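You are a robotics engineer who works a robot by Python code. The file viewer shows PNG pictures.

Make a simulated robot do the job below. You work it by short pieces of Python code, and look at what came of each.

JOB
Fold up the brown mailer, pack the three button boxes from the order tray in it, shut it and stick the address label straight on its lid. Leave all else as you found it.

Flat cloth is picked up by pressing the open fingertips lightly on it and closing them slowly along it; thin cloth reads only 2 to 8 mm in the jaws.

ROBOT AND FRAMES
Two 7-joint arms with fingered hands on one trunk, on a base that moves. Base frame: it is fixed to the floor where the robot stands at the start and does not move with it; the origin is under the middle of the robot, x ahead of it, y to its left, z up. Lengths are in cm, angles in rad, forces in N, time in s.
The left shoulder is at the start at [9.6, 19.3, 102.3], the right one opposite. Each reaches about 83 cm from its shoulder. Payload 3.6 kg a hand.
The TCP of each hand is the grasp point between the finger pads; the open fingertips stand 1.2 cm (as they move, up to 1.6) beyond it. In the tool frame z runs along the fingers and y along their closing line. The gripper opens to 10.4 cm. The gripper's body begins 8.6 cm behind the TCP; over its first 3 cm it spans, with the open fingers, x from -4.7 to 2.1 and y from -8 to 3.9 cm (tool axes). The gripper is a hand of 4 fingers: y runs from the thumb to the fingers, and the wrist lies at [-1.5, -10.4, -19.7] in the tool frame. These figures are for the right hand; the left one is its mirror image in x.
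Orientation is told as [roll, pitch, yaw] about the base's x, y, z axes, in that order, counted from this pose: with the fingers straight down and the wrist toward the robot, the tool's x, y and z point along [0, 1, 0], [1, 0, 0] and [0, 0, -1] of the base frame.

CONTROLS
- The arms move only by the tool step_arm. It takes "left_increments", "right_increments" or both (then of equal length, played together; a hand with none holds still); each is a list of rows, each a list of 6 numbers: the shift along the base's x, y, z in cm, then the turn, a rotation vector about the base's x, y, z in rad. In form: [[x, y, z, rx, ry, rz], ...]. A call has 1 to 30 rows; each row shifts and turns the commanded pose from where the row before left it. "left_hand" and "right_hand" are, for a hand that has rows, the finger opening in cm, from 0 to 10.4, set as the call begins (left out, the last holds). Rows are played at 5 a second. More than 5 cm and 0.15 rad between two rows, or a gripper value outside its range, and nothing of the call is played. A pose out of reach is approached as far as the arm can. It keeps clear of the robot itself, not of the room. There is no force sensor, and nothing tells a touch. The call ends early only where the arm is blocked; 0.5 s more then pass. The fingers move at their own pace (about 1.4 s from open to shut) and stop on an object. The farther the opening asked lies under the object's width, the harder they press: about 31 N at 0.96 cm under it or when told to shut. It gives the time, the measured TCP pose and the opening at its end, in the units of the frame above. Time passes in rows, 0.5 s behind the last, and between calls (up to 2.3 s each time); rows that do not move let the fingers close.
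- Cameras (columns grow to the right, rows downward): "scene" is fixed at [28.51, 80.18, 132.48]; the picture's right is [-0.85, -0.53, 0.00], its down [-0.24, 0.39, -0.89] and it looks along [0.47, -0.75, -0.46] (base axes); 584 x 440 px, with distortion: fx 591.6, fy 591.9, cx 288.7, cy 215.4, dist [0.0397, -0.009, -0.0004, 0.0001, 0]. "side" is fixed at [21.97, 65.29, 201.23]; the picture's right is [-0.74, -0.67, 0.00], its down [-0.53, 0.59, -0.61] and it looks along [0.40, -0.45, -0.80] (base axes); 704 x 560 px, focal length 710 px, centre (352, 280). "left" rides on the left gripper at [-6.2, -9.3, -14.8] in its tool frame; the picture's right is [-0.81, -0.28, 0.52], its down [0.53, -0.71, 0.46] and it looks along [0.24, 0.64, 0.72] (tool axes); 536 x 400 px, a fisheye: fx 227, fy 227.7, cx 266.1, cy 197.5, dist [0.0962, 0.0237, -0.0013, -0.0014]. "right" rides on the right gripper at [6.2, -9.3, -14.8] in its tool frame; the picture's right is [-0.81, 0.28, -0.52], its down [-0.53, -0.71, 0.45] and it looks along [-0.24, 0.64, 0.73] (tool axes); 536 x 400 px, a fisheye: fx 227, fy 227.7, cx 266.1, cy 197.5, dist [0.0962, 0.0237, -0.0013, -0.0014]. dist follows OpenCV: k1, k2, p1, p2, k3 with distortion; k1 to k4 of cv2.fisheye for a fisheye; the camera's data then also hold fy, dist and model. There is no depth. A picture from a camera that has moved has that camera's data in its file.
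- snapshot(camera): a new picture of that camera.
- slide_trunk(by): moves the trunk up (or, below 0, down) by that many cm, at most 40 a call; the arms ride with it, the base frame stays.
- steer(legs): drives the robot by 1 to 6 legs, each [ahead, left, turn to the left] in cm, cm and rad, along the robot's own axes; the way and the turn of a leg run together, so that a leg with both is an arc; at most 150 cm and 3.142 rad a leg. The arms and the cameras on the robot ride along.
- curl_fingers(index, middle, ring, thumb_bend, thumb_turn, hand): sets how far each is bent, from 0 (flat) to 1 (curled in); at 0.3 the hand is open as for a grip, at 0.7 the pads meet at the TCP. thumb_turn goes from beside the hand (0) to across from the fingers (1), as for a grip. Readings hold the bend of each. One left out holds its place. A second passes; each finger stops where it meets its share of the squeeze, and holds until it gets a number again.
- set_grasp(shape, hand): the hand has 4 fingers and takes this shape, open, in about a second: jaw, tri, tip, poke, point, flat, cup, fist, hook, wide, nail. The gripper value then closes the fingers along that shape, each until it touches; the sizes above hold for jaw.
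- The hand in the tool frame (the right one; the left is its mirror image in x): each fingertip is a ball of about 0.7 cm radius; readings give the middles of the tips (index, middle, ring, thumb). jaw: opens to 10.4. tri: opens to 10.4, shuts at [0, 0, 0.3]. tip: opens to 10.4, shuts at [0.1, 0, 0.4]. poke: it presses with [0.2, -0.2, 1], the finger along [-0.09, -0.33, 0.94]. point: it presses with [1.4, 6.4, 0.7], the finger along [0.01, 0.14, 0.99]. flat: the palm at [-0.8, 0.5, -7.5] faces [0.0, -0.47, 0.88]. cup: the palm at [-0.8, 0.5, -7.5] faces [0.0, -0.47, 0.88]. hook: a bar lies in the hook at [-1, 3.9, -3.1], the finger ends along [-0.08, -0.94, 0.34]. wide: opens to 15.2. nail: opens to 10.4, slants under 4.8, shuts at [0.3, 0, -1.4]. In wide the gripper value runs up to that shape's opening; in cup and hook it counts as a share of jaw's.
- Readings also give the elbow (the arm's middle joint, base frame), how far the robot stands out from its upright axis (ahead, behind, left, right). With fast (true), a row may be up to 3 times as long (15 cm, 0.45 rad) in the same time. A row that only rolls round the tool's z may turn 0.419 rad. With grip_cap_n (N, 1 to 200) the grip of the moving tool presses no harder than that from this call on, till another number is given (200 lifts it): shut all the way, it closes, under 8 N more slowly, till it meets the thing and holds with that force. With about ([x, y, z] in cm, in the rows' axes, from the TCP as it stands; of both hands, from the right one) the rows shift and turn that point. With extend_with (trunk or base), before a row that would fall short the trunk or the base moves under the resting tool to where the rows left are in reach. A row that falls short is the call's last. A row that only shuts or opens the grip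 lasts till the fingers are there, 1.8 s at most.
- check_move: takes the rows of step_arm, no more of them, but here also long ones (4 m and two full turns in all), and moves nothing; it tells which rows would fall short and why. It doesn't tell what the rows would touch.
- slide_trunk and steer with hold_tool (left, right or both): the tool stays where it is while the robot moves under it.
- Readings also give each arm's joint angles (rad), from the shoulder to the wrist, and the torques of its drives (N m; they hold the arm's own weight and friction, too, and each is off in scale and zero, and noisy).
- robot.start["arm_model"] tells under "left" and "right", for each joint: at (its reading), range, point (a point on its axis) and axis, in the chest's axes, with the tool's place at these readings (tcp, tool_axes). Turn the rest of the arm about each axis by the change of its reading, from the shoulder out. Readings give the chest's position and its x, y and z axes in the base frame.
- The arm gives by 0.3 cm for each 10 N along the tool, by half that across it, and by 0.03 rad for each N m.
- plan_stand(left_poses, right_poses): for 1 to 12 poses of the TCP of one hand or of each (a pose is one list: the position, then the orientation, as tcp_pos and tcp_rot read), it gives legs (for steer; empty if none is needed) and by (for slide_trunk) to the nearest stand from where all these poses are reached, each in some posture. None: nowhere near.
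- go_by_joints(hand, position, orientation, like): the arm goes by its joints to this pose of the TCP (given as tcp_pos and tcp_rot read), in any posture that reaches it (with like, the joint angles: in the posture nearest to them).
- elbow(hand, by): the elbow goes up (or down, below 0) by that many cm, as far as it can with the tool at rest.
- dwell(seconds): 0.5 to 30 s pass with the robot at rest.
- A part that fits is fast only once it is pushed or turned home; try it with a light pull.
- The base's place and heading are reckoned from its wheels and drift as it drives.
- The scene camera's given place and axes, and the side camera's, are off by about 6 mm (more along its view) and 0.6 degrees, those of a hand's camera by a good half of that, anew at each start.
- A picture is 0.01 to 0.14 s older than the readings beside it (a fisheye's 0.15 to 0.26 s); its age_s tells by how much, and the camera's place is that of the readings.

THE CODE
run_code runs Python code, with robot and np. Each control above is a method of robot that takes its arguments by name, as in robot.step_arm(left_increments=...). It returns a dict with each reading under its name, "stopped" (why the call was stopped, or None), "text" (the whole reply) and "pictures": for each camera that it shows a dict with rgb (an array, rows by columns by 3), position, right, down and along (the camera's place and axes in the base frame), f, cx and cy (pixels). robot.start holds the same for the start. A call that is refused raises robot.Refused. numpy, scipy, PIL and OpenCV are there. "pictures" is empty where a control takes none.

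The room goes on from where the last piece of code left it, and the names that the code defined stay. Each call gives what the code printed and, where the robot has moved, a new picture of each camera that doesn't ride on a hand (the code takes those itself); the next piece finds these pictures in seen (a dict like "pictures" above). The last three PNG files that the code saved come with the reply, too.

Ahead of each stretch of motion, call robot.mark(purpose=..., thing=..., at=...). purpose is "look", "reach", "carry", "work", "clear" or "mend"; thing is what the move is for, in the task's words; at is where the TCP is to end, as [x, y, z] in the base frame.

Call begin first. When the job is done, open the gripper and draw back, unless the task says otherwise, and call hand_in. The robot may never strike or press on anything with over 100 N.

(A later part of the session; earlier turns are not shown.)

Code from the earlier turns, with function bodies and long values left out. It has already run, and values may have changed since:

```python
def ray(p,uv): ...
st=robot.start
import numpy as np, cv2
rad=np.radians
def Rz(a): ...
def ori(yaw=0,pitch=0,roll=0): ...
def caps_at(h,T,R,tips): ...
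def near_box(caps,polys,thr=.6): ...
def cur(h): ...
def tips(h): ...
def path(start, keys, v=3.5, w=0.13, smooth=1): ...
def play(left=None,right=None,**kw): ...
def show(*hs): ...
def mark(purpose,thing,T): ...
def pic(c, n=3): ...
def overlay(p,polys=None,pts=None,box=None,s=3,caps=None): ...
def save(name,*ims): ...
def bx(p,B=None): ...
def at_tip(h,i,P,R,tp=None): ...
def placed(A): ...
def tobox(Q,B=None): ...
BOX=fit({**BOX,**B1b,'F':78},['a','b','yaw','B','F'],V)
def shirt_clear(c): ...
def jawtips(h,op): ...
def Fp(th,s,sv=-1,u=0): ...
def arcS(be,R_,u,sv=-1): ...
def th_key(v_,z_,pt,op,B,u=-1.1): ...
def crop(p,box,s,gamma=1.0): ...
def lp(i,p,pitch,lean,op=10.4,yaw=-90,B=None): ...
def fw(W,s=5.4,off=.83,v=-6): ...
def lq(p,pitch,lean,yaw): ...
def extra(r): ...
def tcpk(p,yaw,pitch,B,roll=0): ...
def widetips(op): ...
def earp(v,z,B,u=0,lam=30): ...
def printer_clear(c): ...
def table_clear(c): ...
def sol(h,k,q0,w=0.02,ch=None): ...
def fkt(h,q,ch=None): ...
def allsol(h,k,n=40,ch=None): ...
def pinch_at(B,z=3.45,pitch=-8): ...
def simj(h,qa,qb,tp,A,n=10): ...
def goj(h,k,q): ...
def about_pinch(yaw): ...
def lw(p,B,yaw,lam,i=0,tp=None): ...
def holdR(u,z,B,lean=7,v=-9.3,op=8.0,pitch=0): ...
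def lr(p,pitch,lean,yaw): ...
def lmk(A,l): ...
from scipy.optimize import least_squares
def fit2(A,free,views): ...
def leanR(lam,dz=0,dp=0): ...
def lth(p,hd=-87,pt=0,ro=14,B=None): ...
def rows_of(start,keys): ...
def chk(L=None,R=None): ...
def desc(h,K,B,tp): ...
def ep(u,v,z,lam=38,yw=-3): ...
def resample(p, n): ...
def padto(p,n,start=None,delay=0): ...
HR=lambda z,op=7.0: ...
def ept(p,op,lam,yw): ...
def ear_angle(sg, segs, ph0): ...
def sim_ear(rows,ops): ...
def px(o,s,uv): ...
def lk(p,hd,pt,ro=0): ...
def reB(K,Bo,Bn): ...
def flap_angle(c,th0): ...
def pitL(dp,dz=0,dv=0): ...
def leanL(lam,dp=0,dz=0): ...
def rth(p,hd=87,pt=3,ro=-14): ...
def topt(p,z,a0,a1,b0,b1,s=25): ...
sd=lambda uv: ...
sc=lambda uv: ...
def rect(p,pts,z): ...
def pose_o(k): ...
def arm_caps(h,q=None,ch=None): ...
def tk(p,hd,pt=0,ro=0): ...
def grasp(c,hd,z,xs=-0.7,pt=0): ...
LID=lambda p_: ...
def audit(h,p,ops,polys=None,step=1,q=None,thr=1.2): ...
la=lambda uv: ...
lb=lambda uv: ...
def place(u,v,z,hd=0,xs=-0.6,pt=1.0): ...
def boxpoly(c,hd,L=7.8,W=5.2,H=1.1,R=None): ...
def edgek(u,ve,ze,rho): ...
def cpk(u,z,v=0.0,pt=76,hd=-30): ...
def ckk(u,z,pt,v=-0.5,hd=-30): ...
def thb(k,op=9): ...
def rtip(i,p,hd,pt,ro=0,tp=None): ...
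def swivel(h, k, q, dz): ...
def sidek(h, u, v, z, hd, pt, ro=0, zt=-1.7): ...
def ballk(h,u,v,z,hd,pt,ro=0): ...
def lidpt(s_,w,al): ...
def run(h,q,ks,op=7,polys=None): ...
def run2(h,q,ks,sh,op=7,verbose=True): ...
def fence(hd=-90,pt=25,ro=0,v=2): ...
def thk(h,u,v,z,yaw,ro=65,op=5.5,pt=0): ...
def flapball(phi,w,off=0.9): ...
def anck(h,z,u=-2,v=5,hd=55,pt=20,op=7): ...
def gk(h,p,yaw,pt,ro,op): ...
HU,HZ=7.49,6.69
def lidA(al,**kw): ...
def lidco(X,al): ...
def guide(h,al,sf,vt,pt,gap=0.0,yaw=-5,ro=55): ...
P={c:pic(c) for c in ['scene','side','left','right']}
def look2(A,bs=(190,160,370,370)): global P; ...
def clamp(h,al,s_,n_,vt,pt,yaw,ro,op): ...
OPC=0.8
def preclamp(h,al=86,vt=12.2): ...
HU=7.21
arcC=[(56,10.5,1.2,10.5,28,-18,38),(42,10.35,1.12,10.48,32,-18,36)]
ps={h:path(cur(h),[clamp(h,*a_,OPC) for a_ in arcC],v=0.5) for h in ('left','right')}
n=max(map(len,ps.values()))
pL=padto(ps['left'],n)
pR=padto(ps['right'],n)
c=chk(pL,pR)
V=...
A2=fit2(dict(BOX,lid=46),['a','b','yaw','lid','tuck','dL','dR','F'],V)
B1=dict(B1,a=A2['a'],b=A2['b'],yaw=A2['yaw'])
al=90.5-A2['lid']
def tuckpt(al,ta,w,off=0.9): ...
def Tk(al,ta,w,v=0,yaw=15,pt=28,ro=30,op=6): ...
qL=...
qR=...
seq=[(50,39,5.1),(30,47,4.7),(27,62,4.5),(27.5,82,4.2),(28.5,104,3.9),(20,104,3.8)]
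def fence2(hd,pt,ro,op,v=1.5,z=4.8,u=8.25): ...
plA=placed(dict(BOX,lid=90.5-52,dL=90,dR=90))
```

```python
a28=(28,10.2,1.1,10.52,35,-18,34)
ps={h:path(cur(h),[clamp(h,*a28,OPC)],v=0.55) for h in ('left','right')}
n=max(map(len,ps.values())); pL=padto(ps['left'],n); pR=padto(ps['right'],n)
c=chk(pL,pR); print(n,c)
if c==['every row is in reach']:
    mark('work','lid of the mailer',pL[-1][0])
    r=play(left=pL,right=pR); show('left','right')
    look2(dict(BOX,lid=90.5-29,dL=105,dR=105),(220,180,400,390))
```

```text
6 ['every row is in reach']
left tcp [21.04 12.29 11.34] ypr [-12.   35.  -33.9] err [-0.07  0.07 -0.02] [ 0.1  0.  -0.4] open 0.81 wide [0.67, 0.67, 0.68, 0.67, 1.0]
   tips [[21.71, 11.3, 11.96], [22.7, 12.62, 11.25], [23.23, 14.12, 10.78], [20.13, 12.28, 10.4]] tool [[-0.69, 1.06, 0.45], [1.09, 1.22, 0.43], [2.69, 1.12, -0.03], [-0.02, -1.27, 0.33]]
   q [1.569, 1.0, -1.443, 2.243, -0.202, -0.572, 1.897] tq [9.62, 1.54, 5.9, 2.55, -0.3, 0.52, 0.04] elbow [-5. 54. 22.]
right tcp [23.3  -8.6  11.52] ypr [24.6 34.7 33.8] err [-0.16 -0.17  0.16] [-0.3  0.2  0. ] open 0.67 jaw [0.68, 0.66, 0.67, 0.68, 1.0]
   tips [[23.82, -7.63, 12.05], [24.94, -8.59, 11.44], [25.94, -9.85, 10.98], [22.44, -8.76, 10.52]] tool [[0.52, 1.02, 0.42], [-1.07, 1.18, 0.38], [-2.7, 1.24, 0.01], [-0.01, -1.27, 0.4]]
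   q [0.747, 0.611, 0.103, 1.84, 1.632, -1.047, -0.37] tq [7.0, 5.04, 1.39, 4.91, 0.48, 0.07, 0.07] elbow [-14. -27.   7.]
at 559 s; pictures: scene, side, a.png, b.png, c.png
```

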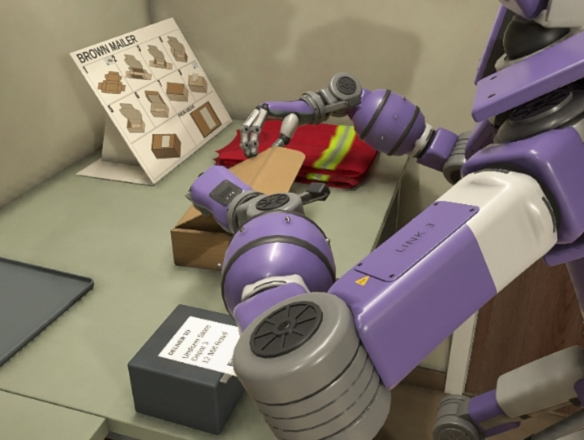

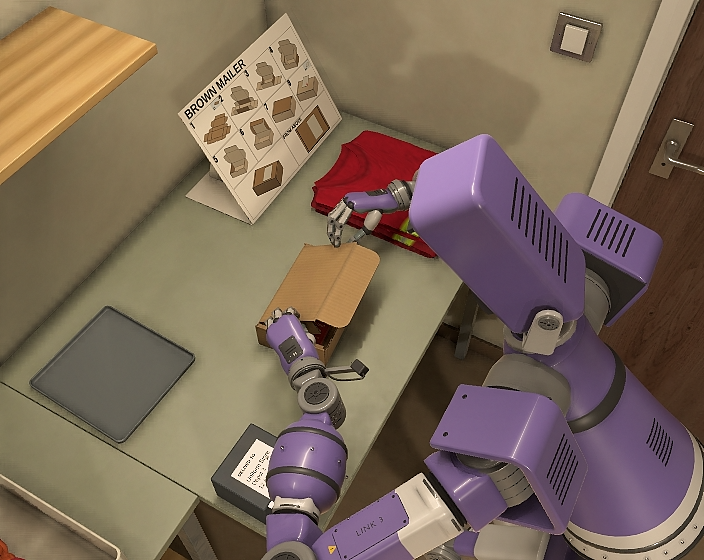

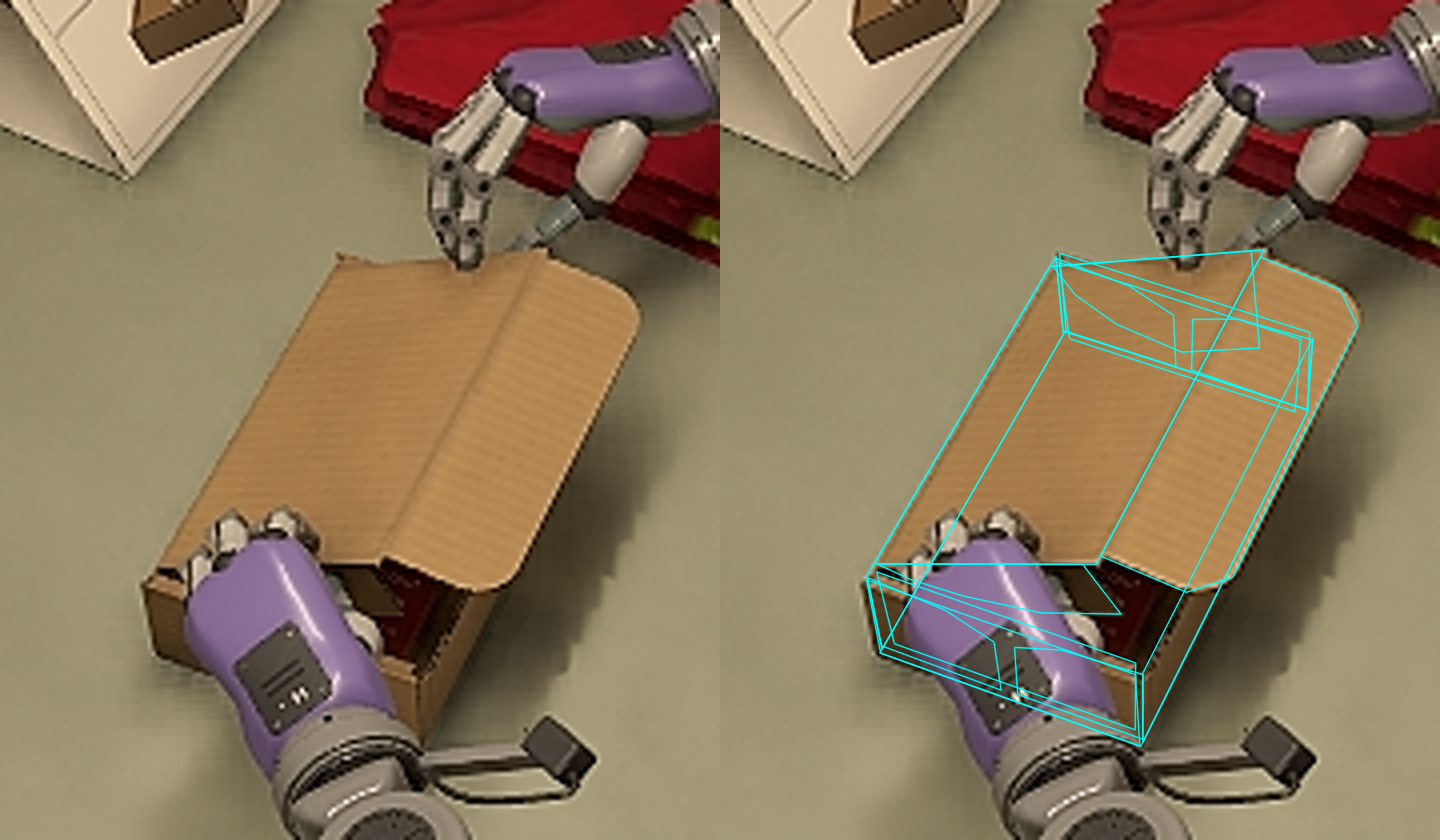

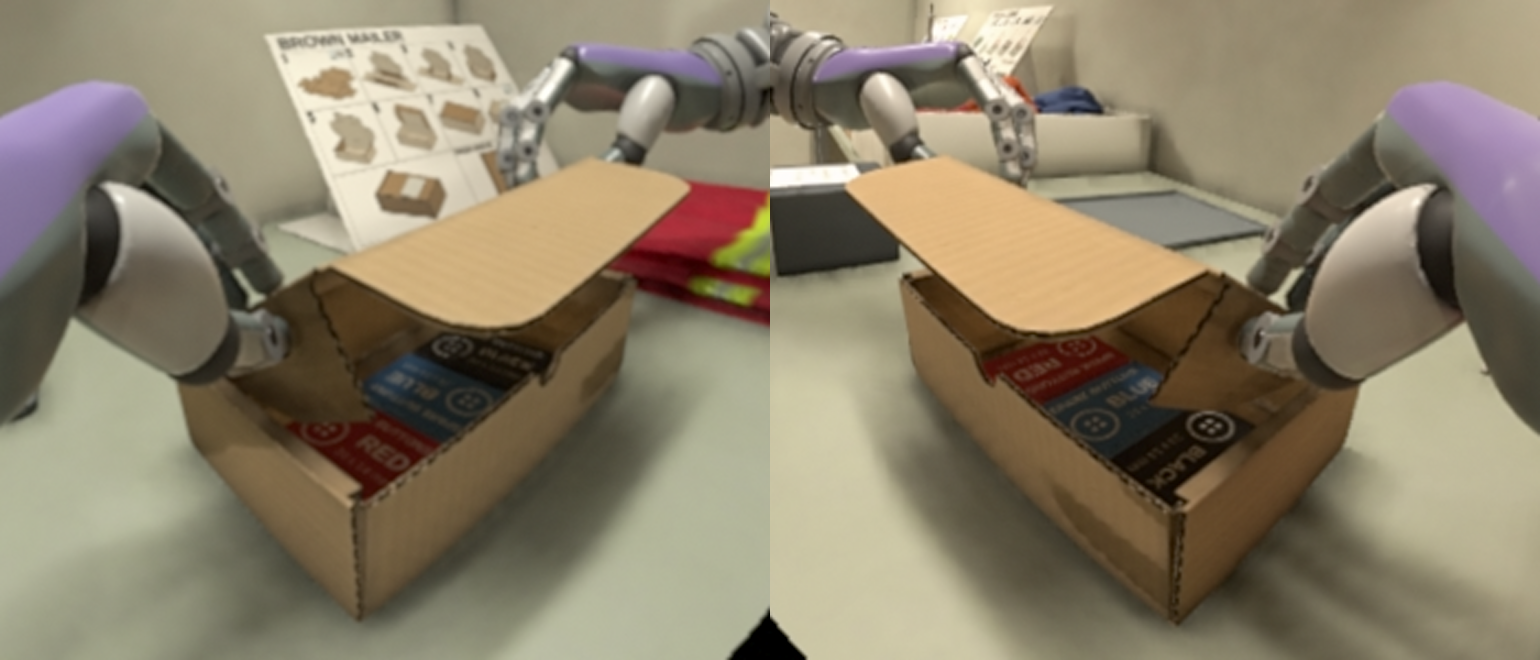

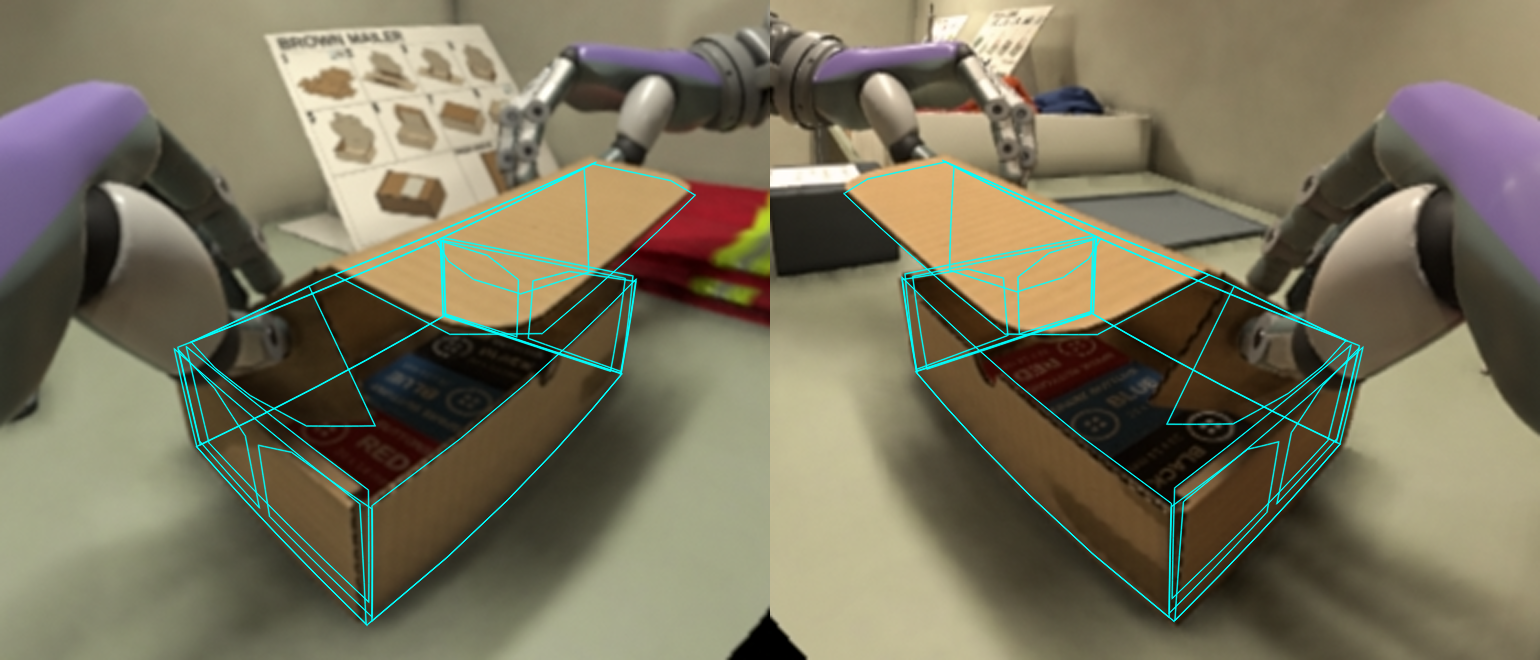

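```python
BOX.update(lid=61,dL=100,dR=100); pl=placed(BOX)
Rb=Rz(rad(B1['yaw']))
TL,RL=cur('left'); TR,RR=cur('right')
kF=fence2(-84,20,-5,5,u=8.3)
kL=[(TL+Rb@[0.3,3,1.5],RL,1.3),tcpk((4,17,13.5),-42,29,B1,-22),tcpk((10.3,11,9.5),-76,21,B1,-8),(kF[0]+Rb@[1.0,1,1.2],kF[1]),(kF[0],kF[1],0.8)]
kT=Tk(54,38,5.1,2.5,25,25,35); kT=(kT[0]+[0,0,1.2],kT[1])
kR=[(TR+Rb@[0.3,-3,2],RR,1.3),tcpk((-3.6,-13.6,19),22,29,B1,35),(kT[0]+Rb@[0,-11,1.3],kT[1]),kT]
pL=path(cur('left'),kL,v=3); pR=path(cur('right'),kR,v=3); print(len(pL),len(pR))
plB=placed(dict(BOX,lid=90.5-56,dL=90,dR=90)); plC=placed(dict(BOX,lid=90.5-42,dL=90,dR=90))
for h,p,op in (('left',pL,5),('right',pR,6)):
    q=np.array(st[h+'_joint angles'])
    for i,k in enumerate(p):
        q=sol(h,k,q)[0]; c=caps_at(h,k[0],k[1],jawtips(h,op)); ac=arm_caps(h,q)
        print(h,i,np.round(tobox(k[0],B1),1),near_box(c+ac,plB,0.5),near_box(c+ac,plC,0.5),(printer_clear if h=='left' else shirt_clear)(c+ac),np.round(q,2))
n=max(len(pL),len(pR)); pL=padto(pL,n); pR=padto(pR,n); print(chk(pL,pR))
```

```text
18 15
left 0 [-1.3 11.4 11.9] {('index2', 'lid'): 0.1, ('index2', 'dL'): -0.6, ('middle2', 'dL'): 0.1} {('index2', 'lid'): 0.3, ('index2', 'dL'): 0.3} (6.0, 'wrist') [ 1.57  1.04 -1.44  2.26 -0.19 -0.56  1.9 ]
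left 1 [-1.2 12.4 12.4] {('index2', 'lid'): 0.4, ('index2', 'dL'): -0.0} {} (6.3, 'wrist') [ 1.59  1.07 -1.43  2.27 -0.18 -0.53  1.9 ]
left 2 [-0.7 13.4 12.8] {} {} (6.8, 'wrist') [ 1.64  1.11 -1.46  2.25 -0.12 -0.46  1.88]
left 3 [ 0.6 14.6 13.1] {} {} (8.0, 'wrist') [ 1.81  1.13 -1.59  2.17  0.02 -0.3   1.78]
left 4 [ 2.3 15.8 13.3] {} {} (9.3, 'flange') [ 2.13  1.11 -1.89  2.04  0.12 -0.1   1.73]
left 5 [ 3.9 16.4 13.2] {} {} (9.9, 'flange') [ 2.33  1.03 -2.1   1.91  0.11  0.08  1.78]
left 6 [ 5.3 15.8 12.7] {} {} (10.2, 'flange') [ 2.37  0.93 -2.16  1.78  0.08  0.21  1.79]
left 7 [ 6.5 14.6 11.9] {} {} (10.7, 'flange') [ 2.36  0.83 -2.17  1.65  0.05  0.33  1.77]
left 8 [ 7.8 13.4 11.1] {} {} (11.8, 'flange') [ 2.34  0.73 -2.17  1.51  0.03  0.45  1.76]
left 9 [ 9.  12.2 10.3] {} {} (12.7, 'wrist') [ 2.31  0.63 -2.17  1.35  0.    0.58  1.74]
left 10 [ 9.9 10.9  9.3] {} {} (13.0, 'cam') [ 2.28  0.54 -2.17  1.21 -0.02  0.68  1.71]
left 11 [10.1  9.2  8.1] {} {} (12.6, 'bulge') [ 2.24  0.47 -2.15  1.13 -0.03  0.73  1.68]
left 12 [9.8 7.4 6.6] {} {} (11.6, 'bulge') [ 2.2   0.41 -2.14  1.08 -0.03  0.74  1.65]
left 13 [9.6 6.  5.5] {} {} (11.0, 'bulge') [ 2.17  0.37 -2.13  1.03 -0.04  0.75  1.63]
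left 14 [9.3 5.3 4.8] {} {} (10.7, 'bulge') [ 2.16  0.35 -2.13  1.03 -0.04  0.74  1.62]
left 15 [8.9 5.  4.4] {} {} (10.3, 'bulge') [ 2.15  0.35 -2.13  1.04 -0.04  0.72  1.61]
left 16 [8.7 4.8 4.1] {('index2', 'B'): 0.5, ('thumb2', 'B'): 0.4, ('thumb2', 'lid'): 0.5} {('index2', 'B'): 0.5, ('thumb2', 'B'): 0.4, ('thumb2', 'lid'): 0.5} (10.1, 'bulge') [ 2.15  0.35 -2.13  1.05 -0.04  0.71  1.61]
left 17 [8.6 4.7 4. ] {('index2', 'B'): 0.4, ('thumb2', 'B'): 0.3, ('thumb2', 'lid'): 0.4} {('index2', 'B'): 0.4, ('thumb2', 'B'): 0.3, ('thumb2', 'lid'): 0.4} (10.0, 'bulge') [ 2.15  0.35 -2.13  1.05 -0.04  0.7   1.61]
right 0 [ -1.4 -10.6  11.5] {('index1', 'lid'): 0.5, ('index1', 'dR'): 0.5, ('index2', 'lid'): -0.5, ('index2', 'dR'): -0.7, ('middle2', 'lid'): -0.3, ('middle2', 'dR'): -0.7} {('index2', 'lid'): 0.5, ('thumb2', 'dR'): 0.5} (np.float64(5.2), 'bulge') [ 0.75  0.61  0.1   1.83  1.64 -1.05 -0.37]
right 1 [ -1.3 -11.4  12. ] {('index2', 'lid'): -0.3, ('index2', 'dR'): -0.7, ('middle2', 'lid'): 0.1, ('middle2', 'dR'): 0.0} {} (np.float64(5.5), 'bulge') [ 0.76  0.62  0.11  1.82  1.65 -1.06 -0.38]
right 2 [ -1.2 -12.4  12.7] {('index2', 'lid'): -0.1, ('index2', 'dR'): -0.1} {} (np.float64(6.0), 'bulge') [ 0.78  0.64  0.13  1.8   1.67 -1.08 -0.38]
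right 3 [ -1.4 -13.2  13.7] {} {} (np.float64(6.7), 'bulge') [ 0.8   0.66  0.13  1.79  1.69 -1.11 -0.36]
right 4 [ -2.  -13.5  15.2] {} {} (np.float64(8.0), 'bulge') [ 0.83  0.7   0.13  1.8   1.71 -1.14 -0.31]
right 5 [ -2.8 -13.5  17.1] {} {} (np.float64(9.7), 'bulge') [ 0.87  0.74  0.13  1.81  1.73 -1.19 -0.24]
right 6 [ -3.3 -13.   19. ] {} {} (np.float64(11.2), 'bulge') [ 0.92  0.77  0.1   1.83  1.74 -1.22 -0.17]
right 7 [ -3.2 -11.5  20.8] {} {} (np.float64(12.6), 'bulge') [ 1.    0.78  0.05  1.85  1.72 -1.24 -0.08]
right 8 [-2.9 -9.3 22.7] {} {} (np.float64(12.2), 'elbow') [ 1.09  0.78 -0.02  1.88  1.69 -1.25  0.01]
right 9 [-2.6 -7.1 24. ] {} {} (np.float64(11.2), 'elbow') [ 1.17  0.76 -0.08  1.9   1.65 -1.26  0.1 ]
right 10 [-2.5 -4.5 24.2] {} {} (np.float64(10.4), 'elbow') [ 1.2   0.72 -0.14  1.94  1.59 -1.24  0.17]
right 11 [-2.5 -1.7 23.8] {} {} (np.float64(9.6), 'elbow') [ 1.21  0.69 -0.19  1.99  1.52 -1.22  0.23]
right 12 [-2.5  1.  23.5] {} {} (np.float64(8.7), 'elbow') [ 1.22  0.65 -0.24  2.03  1.44 -1.2   0.3 ]
right 13 [-2.5  3.1 23.3] {} {} (np.float64(8.0), 'elbow') [ 1.23  0.61 -0.28  2.05  1.38 -1.18  0.35]
right 14 [-2.5  3.8 23.2] {} {} (np.float64(7.8), 'elbow') [ 1.23  0.6  -0.3   2.06  1.36 -1.18  0.36]
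['every row is in reach']
at 559 s; pictures: scene, side
```

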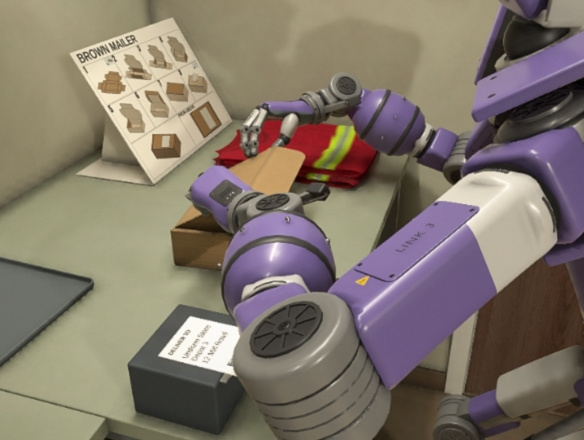

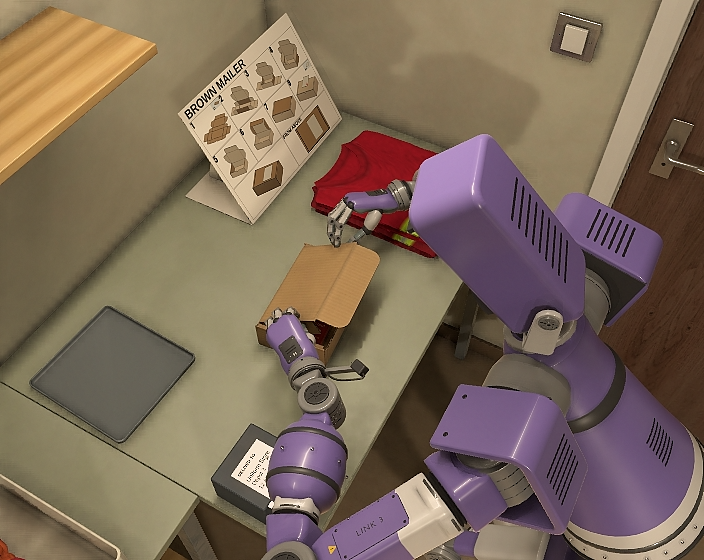

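```python
kL[0]=(TL+Rb@[0.3,3.6,1.6],RL,1.3); kR[0]=(TR+Rb@[0.3,-3.6,1.6],RR,1.3); kR[1]=tcpk((-3.6,-14,19),22,29,B1,35)
pL=path(cur('left'),kL,v=3); pR=path(cur('right'),kR,v=3)
print([np.round(tobox(k[0],B1),1).tolist() for k in pL[:4]],[np.round(tobox(k[0],B1),1).tolist() for k in pR[:4]])
n=max(len(pL),len(pR)); pL=padto(pL,n); pR=padto(pR,n); c=chk(pL,pR); print(c)
def look3(A,bs=(220,180,400,390),bl=(120,60,536,400),br=(60,60,476,400)):
    global P
    P={c:pic(c) for c in ['scene','side','left','right']}
    q=placed(A)
    save('a.png',crop(P['side'],bs,4),overlay(P['side'],q,None,bs,4))
    save('b.png',crop(P['left'],bl,2,0.8),crop(P['right'],br,2,0.8))
    save('c.png',overlay(P['left'],q,None,bl,2),overlay(P['right'],q,None,br,2))
if c==['every row is in reach']:
    mark('reach','tuck flap of the mailer',pR[-1][0])
    r=play(left=pL,right=pR,left_hand=5,right_hand=6); show('left','right')
    look3(dict(BOX,lid=90.5-52,dL=92,dR=92))
```

```text
[[-1.4, 11.3, 11.8], [-1.3, 12.2, 12.2], [-1.2, 13.1, 12.6], [-0.7, 14.0, 12.9]] [[-1.4, -11.3, 11.8], [-1.3, -12.2, 12.2], [-1.2, -13.1, 12.6], [-1.4, -13.8, 13.4]]
['every row is in reach']
left tcp [31.79  7.7   4.01] ypr [-77.6  19.9  -5.2] err [ 0.06  0.03 -0.  ] [ 0.   0.2 -0.1] open 4.83 wide [0.5, 0.51, 0.51, 0.51, 1.0]
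   tips [[31.88, 4.53, 4.75], [33.45, 4.85, 4.62], [35.13, 5.28, 4.77], [31.09, 10.62, 2.65]] tool [[-0.56, 3.18, 0.42], [1.04, 3.16, 0.41], [2.76, 3.16, 0.09], [-0.04, -3.29, 0.26]]
   q [2.185, 0.326, -2.21, 1.052, 0.073, 0.712, 1.552] tq [15.58, 0.29, 5.68, -1.07, 0.47, 0.38, 0.02] elbow [ 9. 37. 31.]
right tcp [20.72  5.59 23.2 ] ypr [31.1 25.  35.3] err [-0.08  0.05  0.  ] [ 0.2  0.1 -0.3] open 5.91 jaw [0.47, 0.47, 0.47, 0.48, 1.0]
   tips [[23.25, 7.93, 24.85], [24.26, 6.97, 23.9], [25.36, 5.76, 23.3], [17.78, 4.0, 21.34]] tool [[0.6, 3.76, 0.35], [-1.08, 3.69, 0.4], [-2.78, 3.73, 0.03], [-0.03, -3.81, 0.32]]
   q [1.241, 0.627, -0.314, 2.07, 1.37, -1.155, 0.38] tq [11.04, 2.09, 3.14, 3.0, 0.08, 1.02, -0.01] elbow [ -3. -27.  13.]
at 563 s; pictures: scene, side, a.png, b.png, c.png
```

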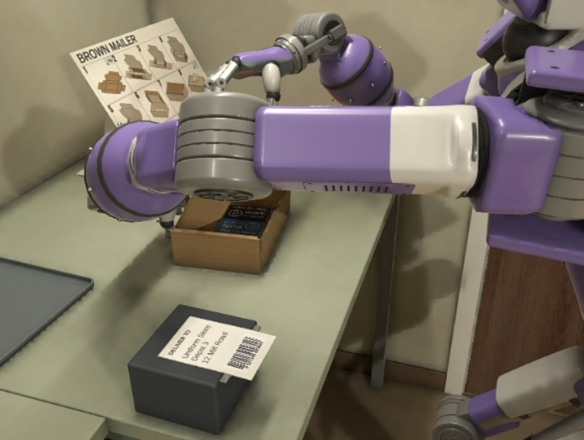

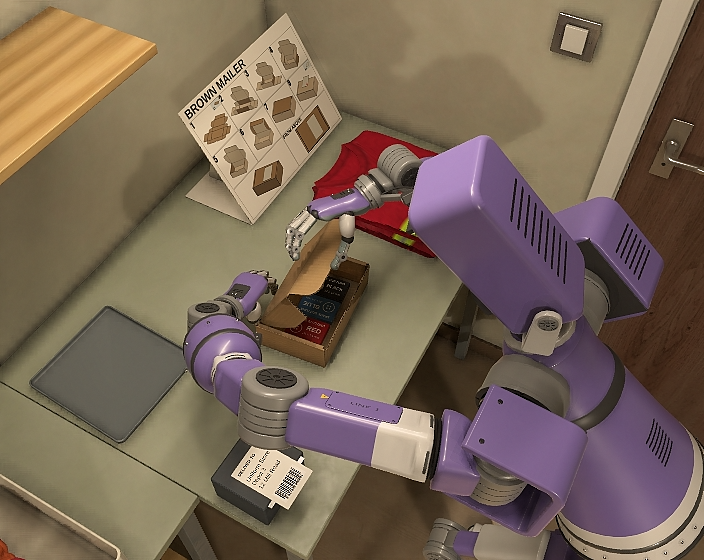

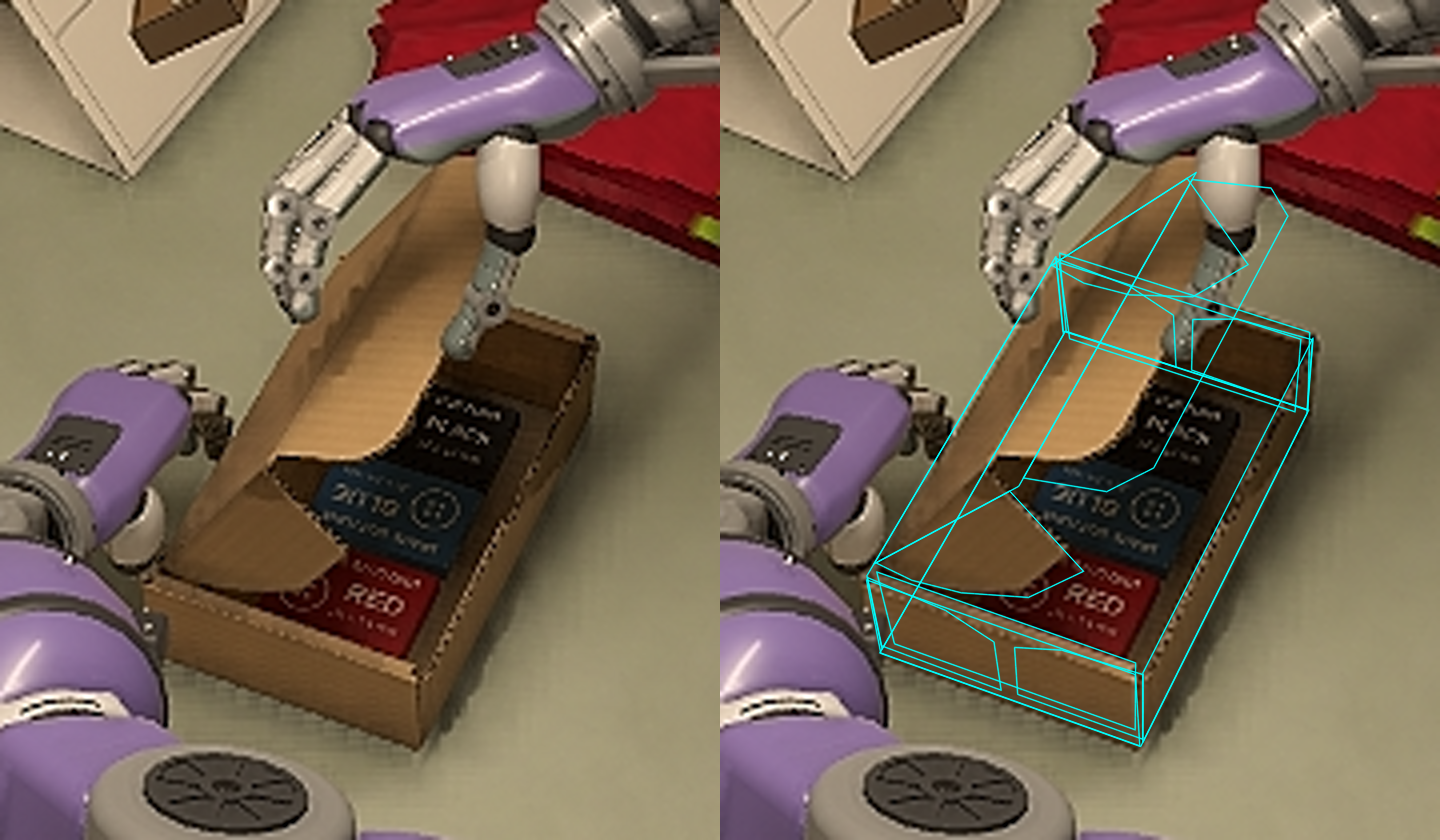

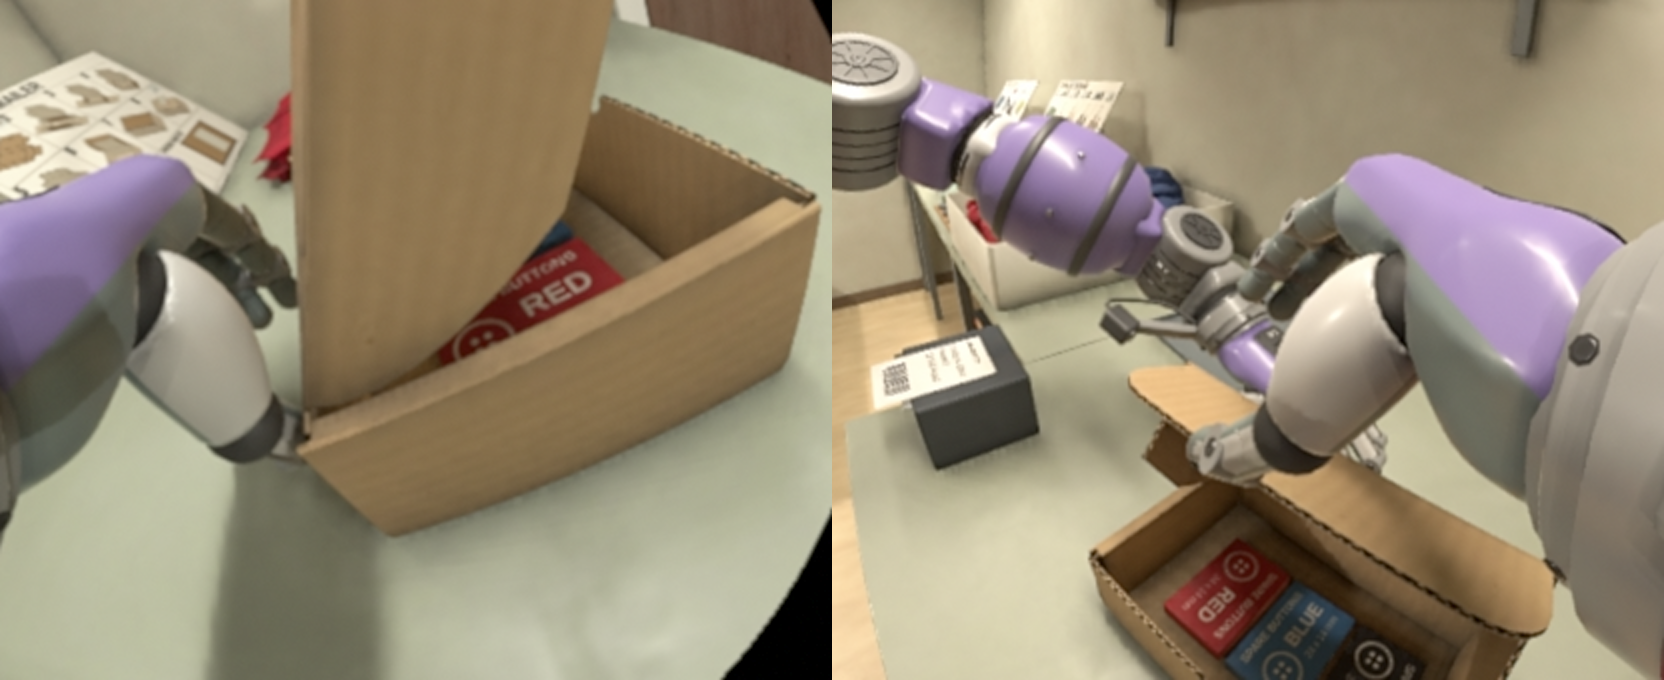

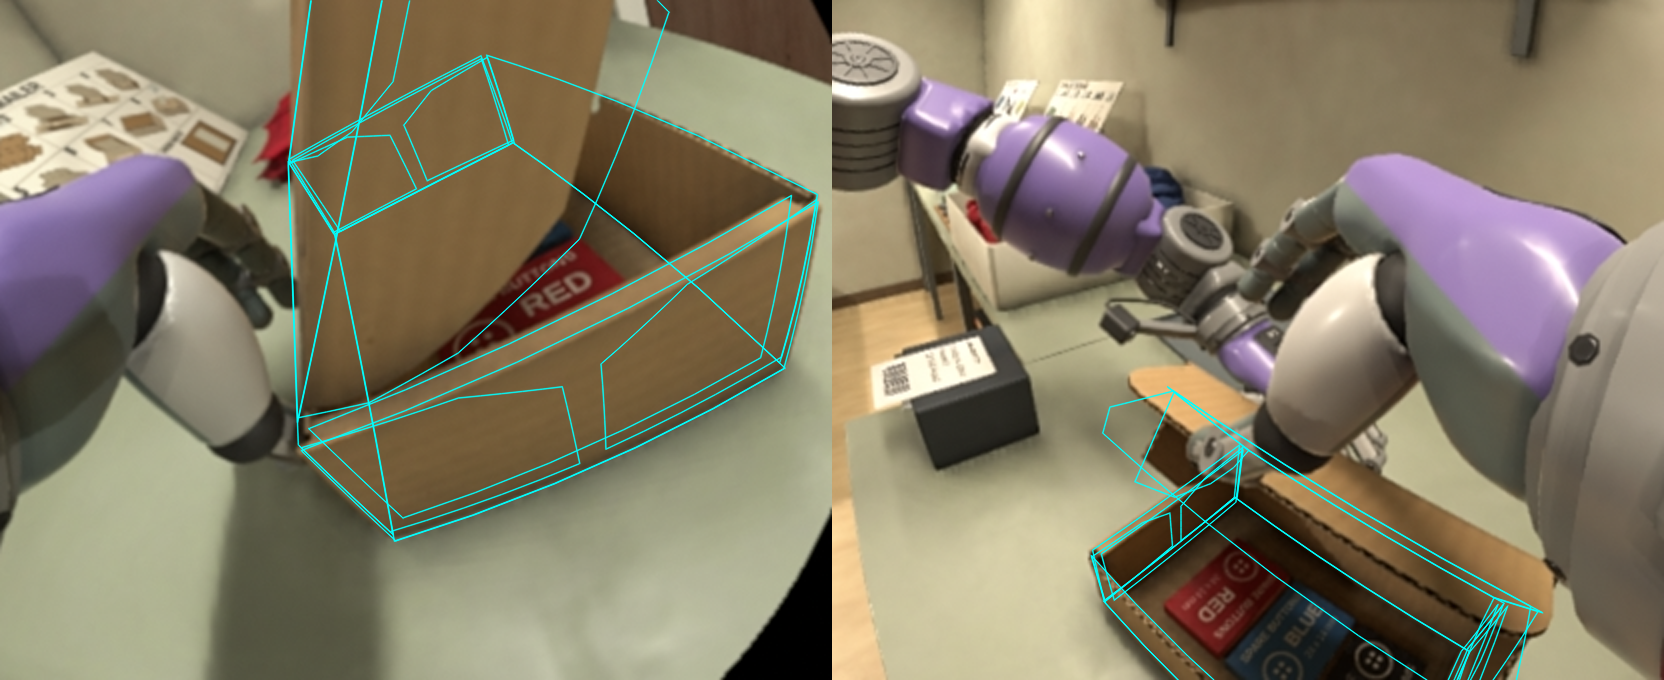

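```python
V=[(P['side'],(220,180),4,[(('F',1),(597,343)),(('F',2),(418,675)),(('base',3),(418,748)),(('lid',2),(270,460)),(('dL',2),(347,552))]),
   (P['left'],(120,60),2,[(('dL',3),(565,213)),(('base',3),(783,368)),(('base',2),(392,535))]),
   (P['right'],(60,60),2,[(('F',2),(259,553)),(('lid',2),(360,366)),(('dL',2),(313,456)),(('tuck',3),(298,383)),(('tuck',2),(705,640))])]
A2=fit2(dict(BOX,lid=30,dL=92),['a','b','yaw','lid','tuck','dL'],V)
pl2=placed(A2)
save('a.png',overlay(P['side'],pl2,None,(220,180,400,390),4),overlay(P['scene'],pl2,None,(130,90,310,300),4))
save('c.png',overlay(P['right'],pl2,None,(160,200,460,400),4))
B1=dict(B1,a=A2['a'],b=A2['b'],yaw=A2['yaw'])
print(np.round([tobox(x,B1) for x in pl2['tuck']],2)); 
for h in ('left','right'): print(h,np.round([tobox(t,B1) for t in tips(h)],2).tolist())
```

```text
{'a': 23.59, 'b': 1.91, 'yaw': 5.37, 'lid': 31.58, 'tuck': 32.27, 'dL': 89.99} res [0.18 0.19 0.12 0.08 0.12 0.09 0.03 0.06 0.09 0.28 0.17 0.2  1.13]
[[ 0.03 -9.7  18.6 ]
 [-3.81 -9.7  20.53]
 [-5.24 -8.   21.25]
 [-5.24  8.   21.25]
 [-3.81  9.7  20.53]
 [ 0.03  9.7  18.6 ]]
left [[8.5, 1.83, 4.75], [10.09, 2.0, 4.62], [11.81, 2.27, 4.77], [8.28, 7.97, 2.65]]
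right [[0.23, 6.02, 24.85], [1.14, 4.97, 23.9], [2.13, 3.67, 23.3], [-5.59, 2.63, 21.34]]
at 563 s; pictures: a.png, c.png
```

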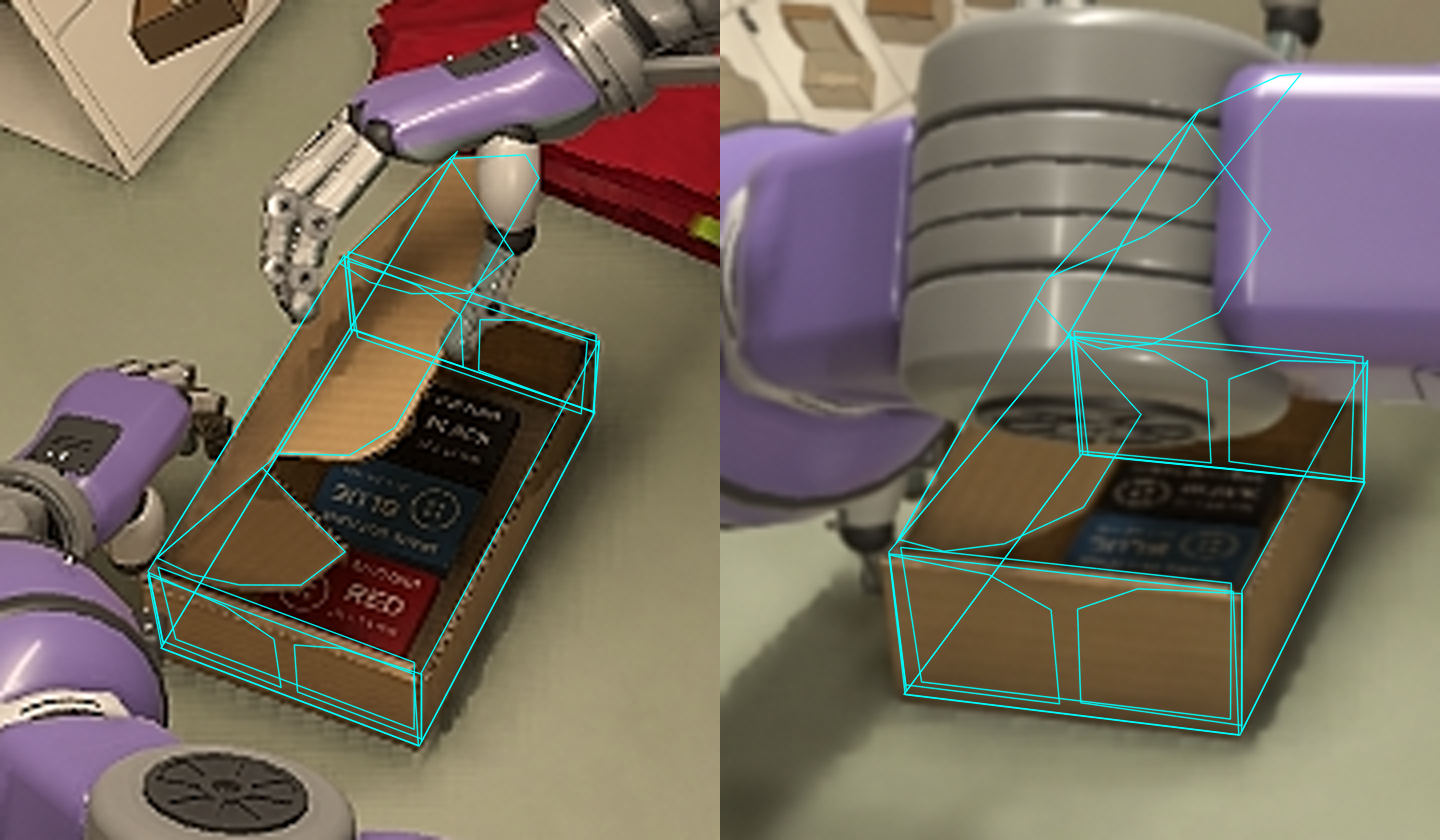

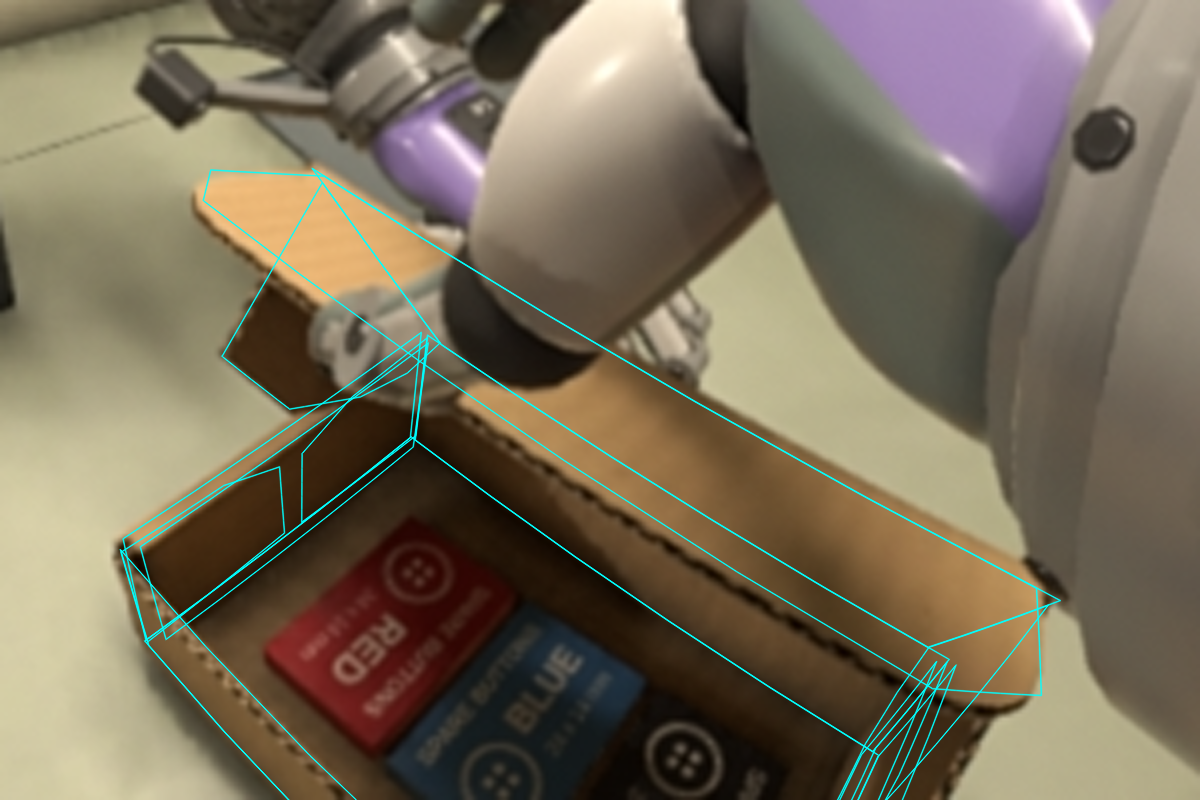

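```python
def fit3(A,free,views,lines):
    def f(x):
        B=dict(A); B.update(zip(free,x)); out=[]; q=placed(B)
        for p,o,s,L in views:
            for l,uv in L:
                X=lmk(B,l); d=ray(p,px(o,s,uv))[0]; w=X-p['position']; out+=list(w-d*(w@d))
        for p,o,s,(pn,i,j),L in lines:
            X,Y=q[pn][i],q[pn][j]; e=(Y-X)/np.linalg.norm(Y-X)
            for uv in L:
                d=ray(p,px(o,s,uv))[0]; n_=np.cross(d,e); out+=[(X-p['position'])@n_/np.linalg.norm(n_),0,0]
        return np.array(out)
    r=least_squares(f,[A.get(k,0) for k in free],loss='soft_l1',f_scale=.2); B=dict(A); B.update({k:round(float(v),2) for k,v in zip(free,r.x)})
    print({k:B[k] for k in free},'res',np.round(np.linalg.norm(r.fun.reshape(-1,3),axis=1),2)); return B
V[2]=(P['right'],(60,60),2,[(('F',2),(259,553)),(('lid',2),(360,366)),(('dL',2),(313,456))])
Ln=[(P['right'],(160,200),4,('tuck',2,3),[(215,226),(300,290),(500,425),(750,570),(960,697)]),(P['right'],(160,200),4,('lid',1,2),[(1030,560),(800,437)]),(P['side'],(220,180),4,('tuck',2,3),[(418,410),(440,362)]),
    (P['right'],(160,200),4,('F',1,2),[(130,575),(250,705),(340,790)])]
A2=fit3(dict(A2,tuck=37),['a','b','yaw','lid','tuck','dL'],V,Ln)
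pl2=placed(A2); B1=dict(B1,a=A2['a'],b=A2['b'],yaw=A2['yaw'])
save('c.png',overlay(P['right'],pl2,None,(160,200,460,400),4))
save('a.png',crop(P['right'],(220,250,300,320),10,0.7),crop(P['side'],(310,235,366,284),14.3,0.7))
print(np.round([tobox(x,B1) for x in pl2['tuck']],2)); 
for h in ('left','right'): print(h,np.round([tobox(t,B1) for t in tips(h)],2).tolist())
```

```text
{'a': 23.59, 'b': 1.99, 'yaw': 5.86, 'lid': 30.87, 'tuck': 36.77, 'dL': 90.36} res [0.18 0.23 0.13 0.16 0.16 0.13 0.07 0.09 0.12 0.36 0.15 0.06 0.05 0.05
 0.26 0.2  0.19 0.23 0.39 0.19 0.2  0.18 0.08]
[[ 0.18 -9.7  18.69]
 [-3.78 -9.7  20.36]
 [-5.26 -8.   20.98]
 [-5.26  8.   20.98]
 [-3.78  9.7  20.36]
 [ 0.18  9.7  18.69]]
left [[8.51, 1.68, 4.75], [10.1, 1.84, 4.62], [11.82, 2.09, 4.77], [8.34, 7.82, 2.65]]
right [[0.27, 5.94, 24.85], [1.17, 4.88, 23.9], [2.15, 3.57, 23.3], [-5.58, 2.6, 21.34]]
at 563 s; pictures: c.png, a.png
```

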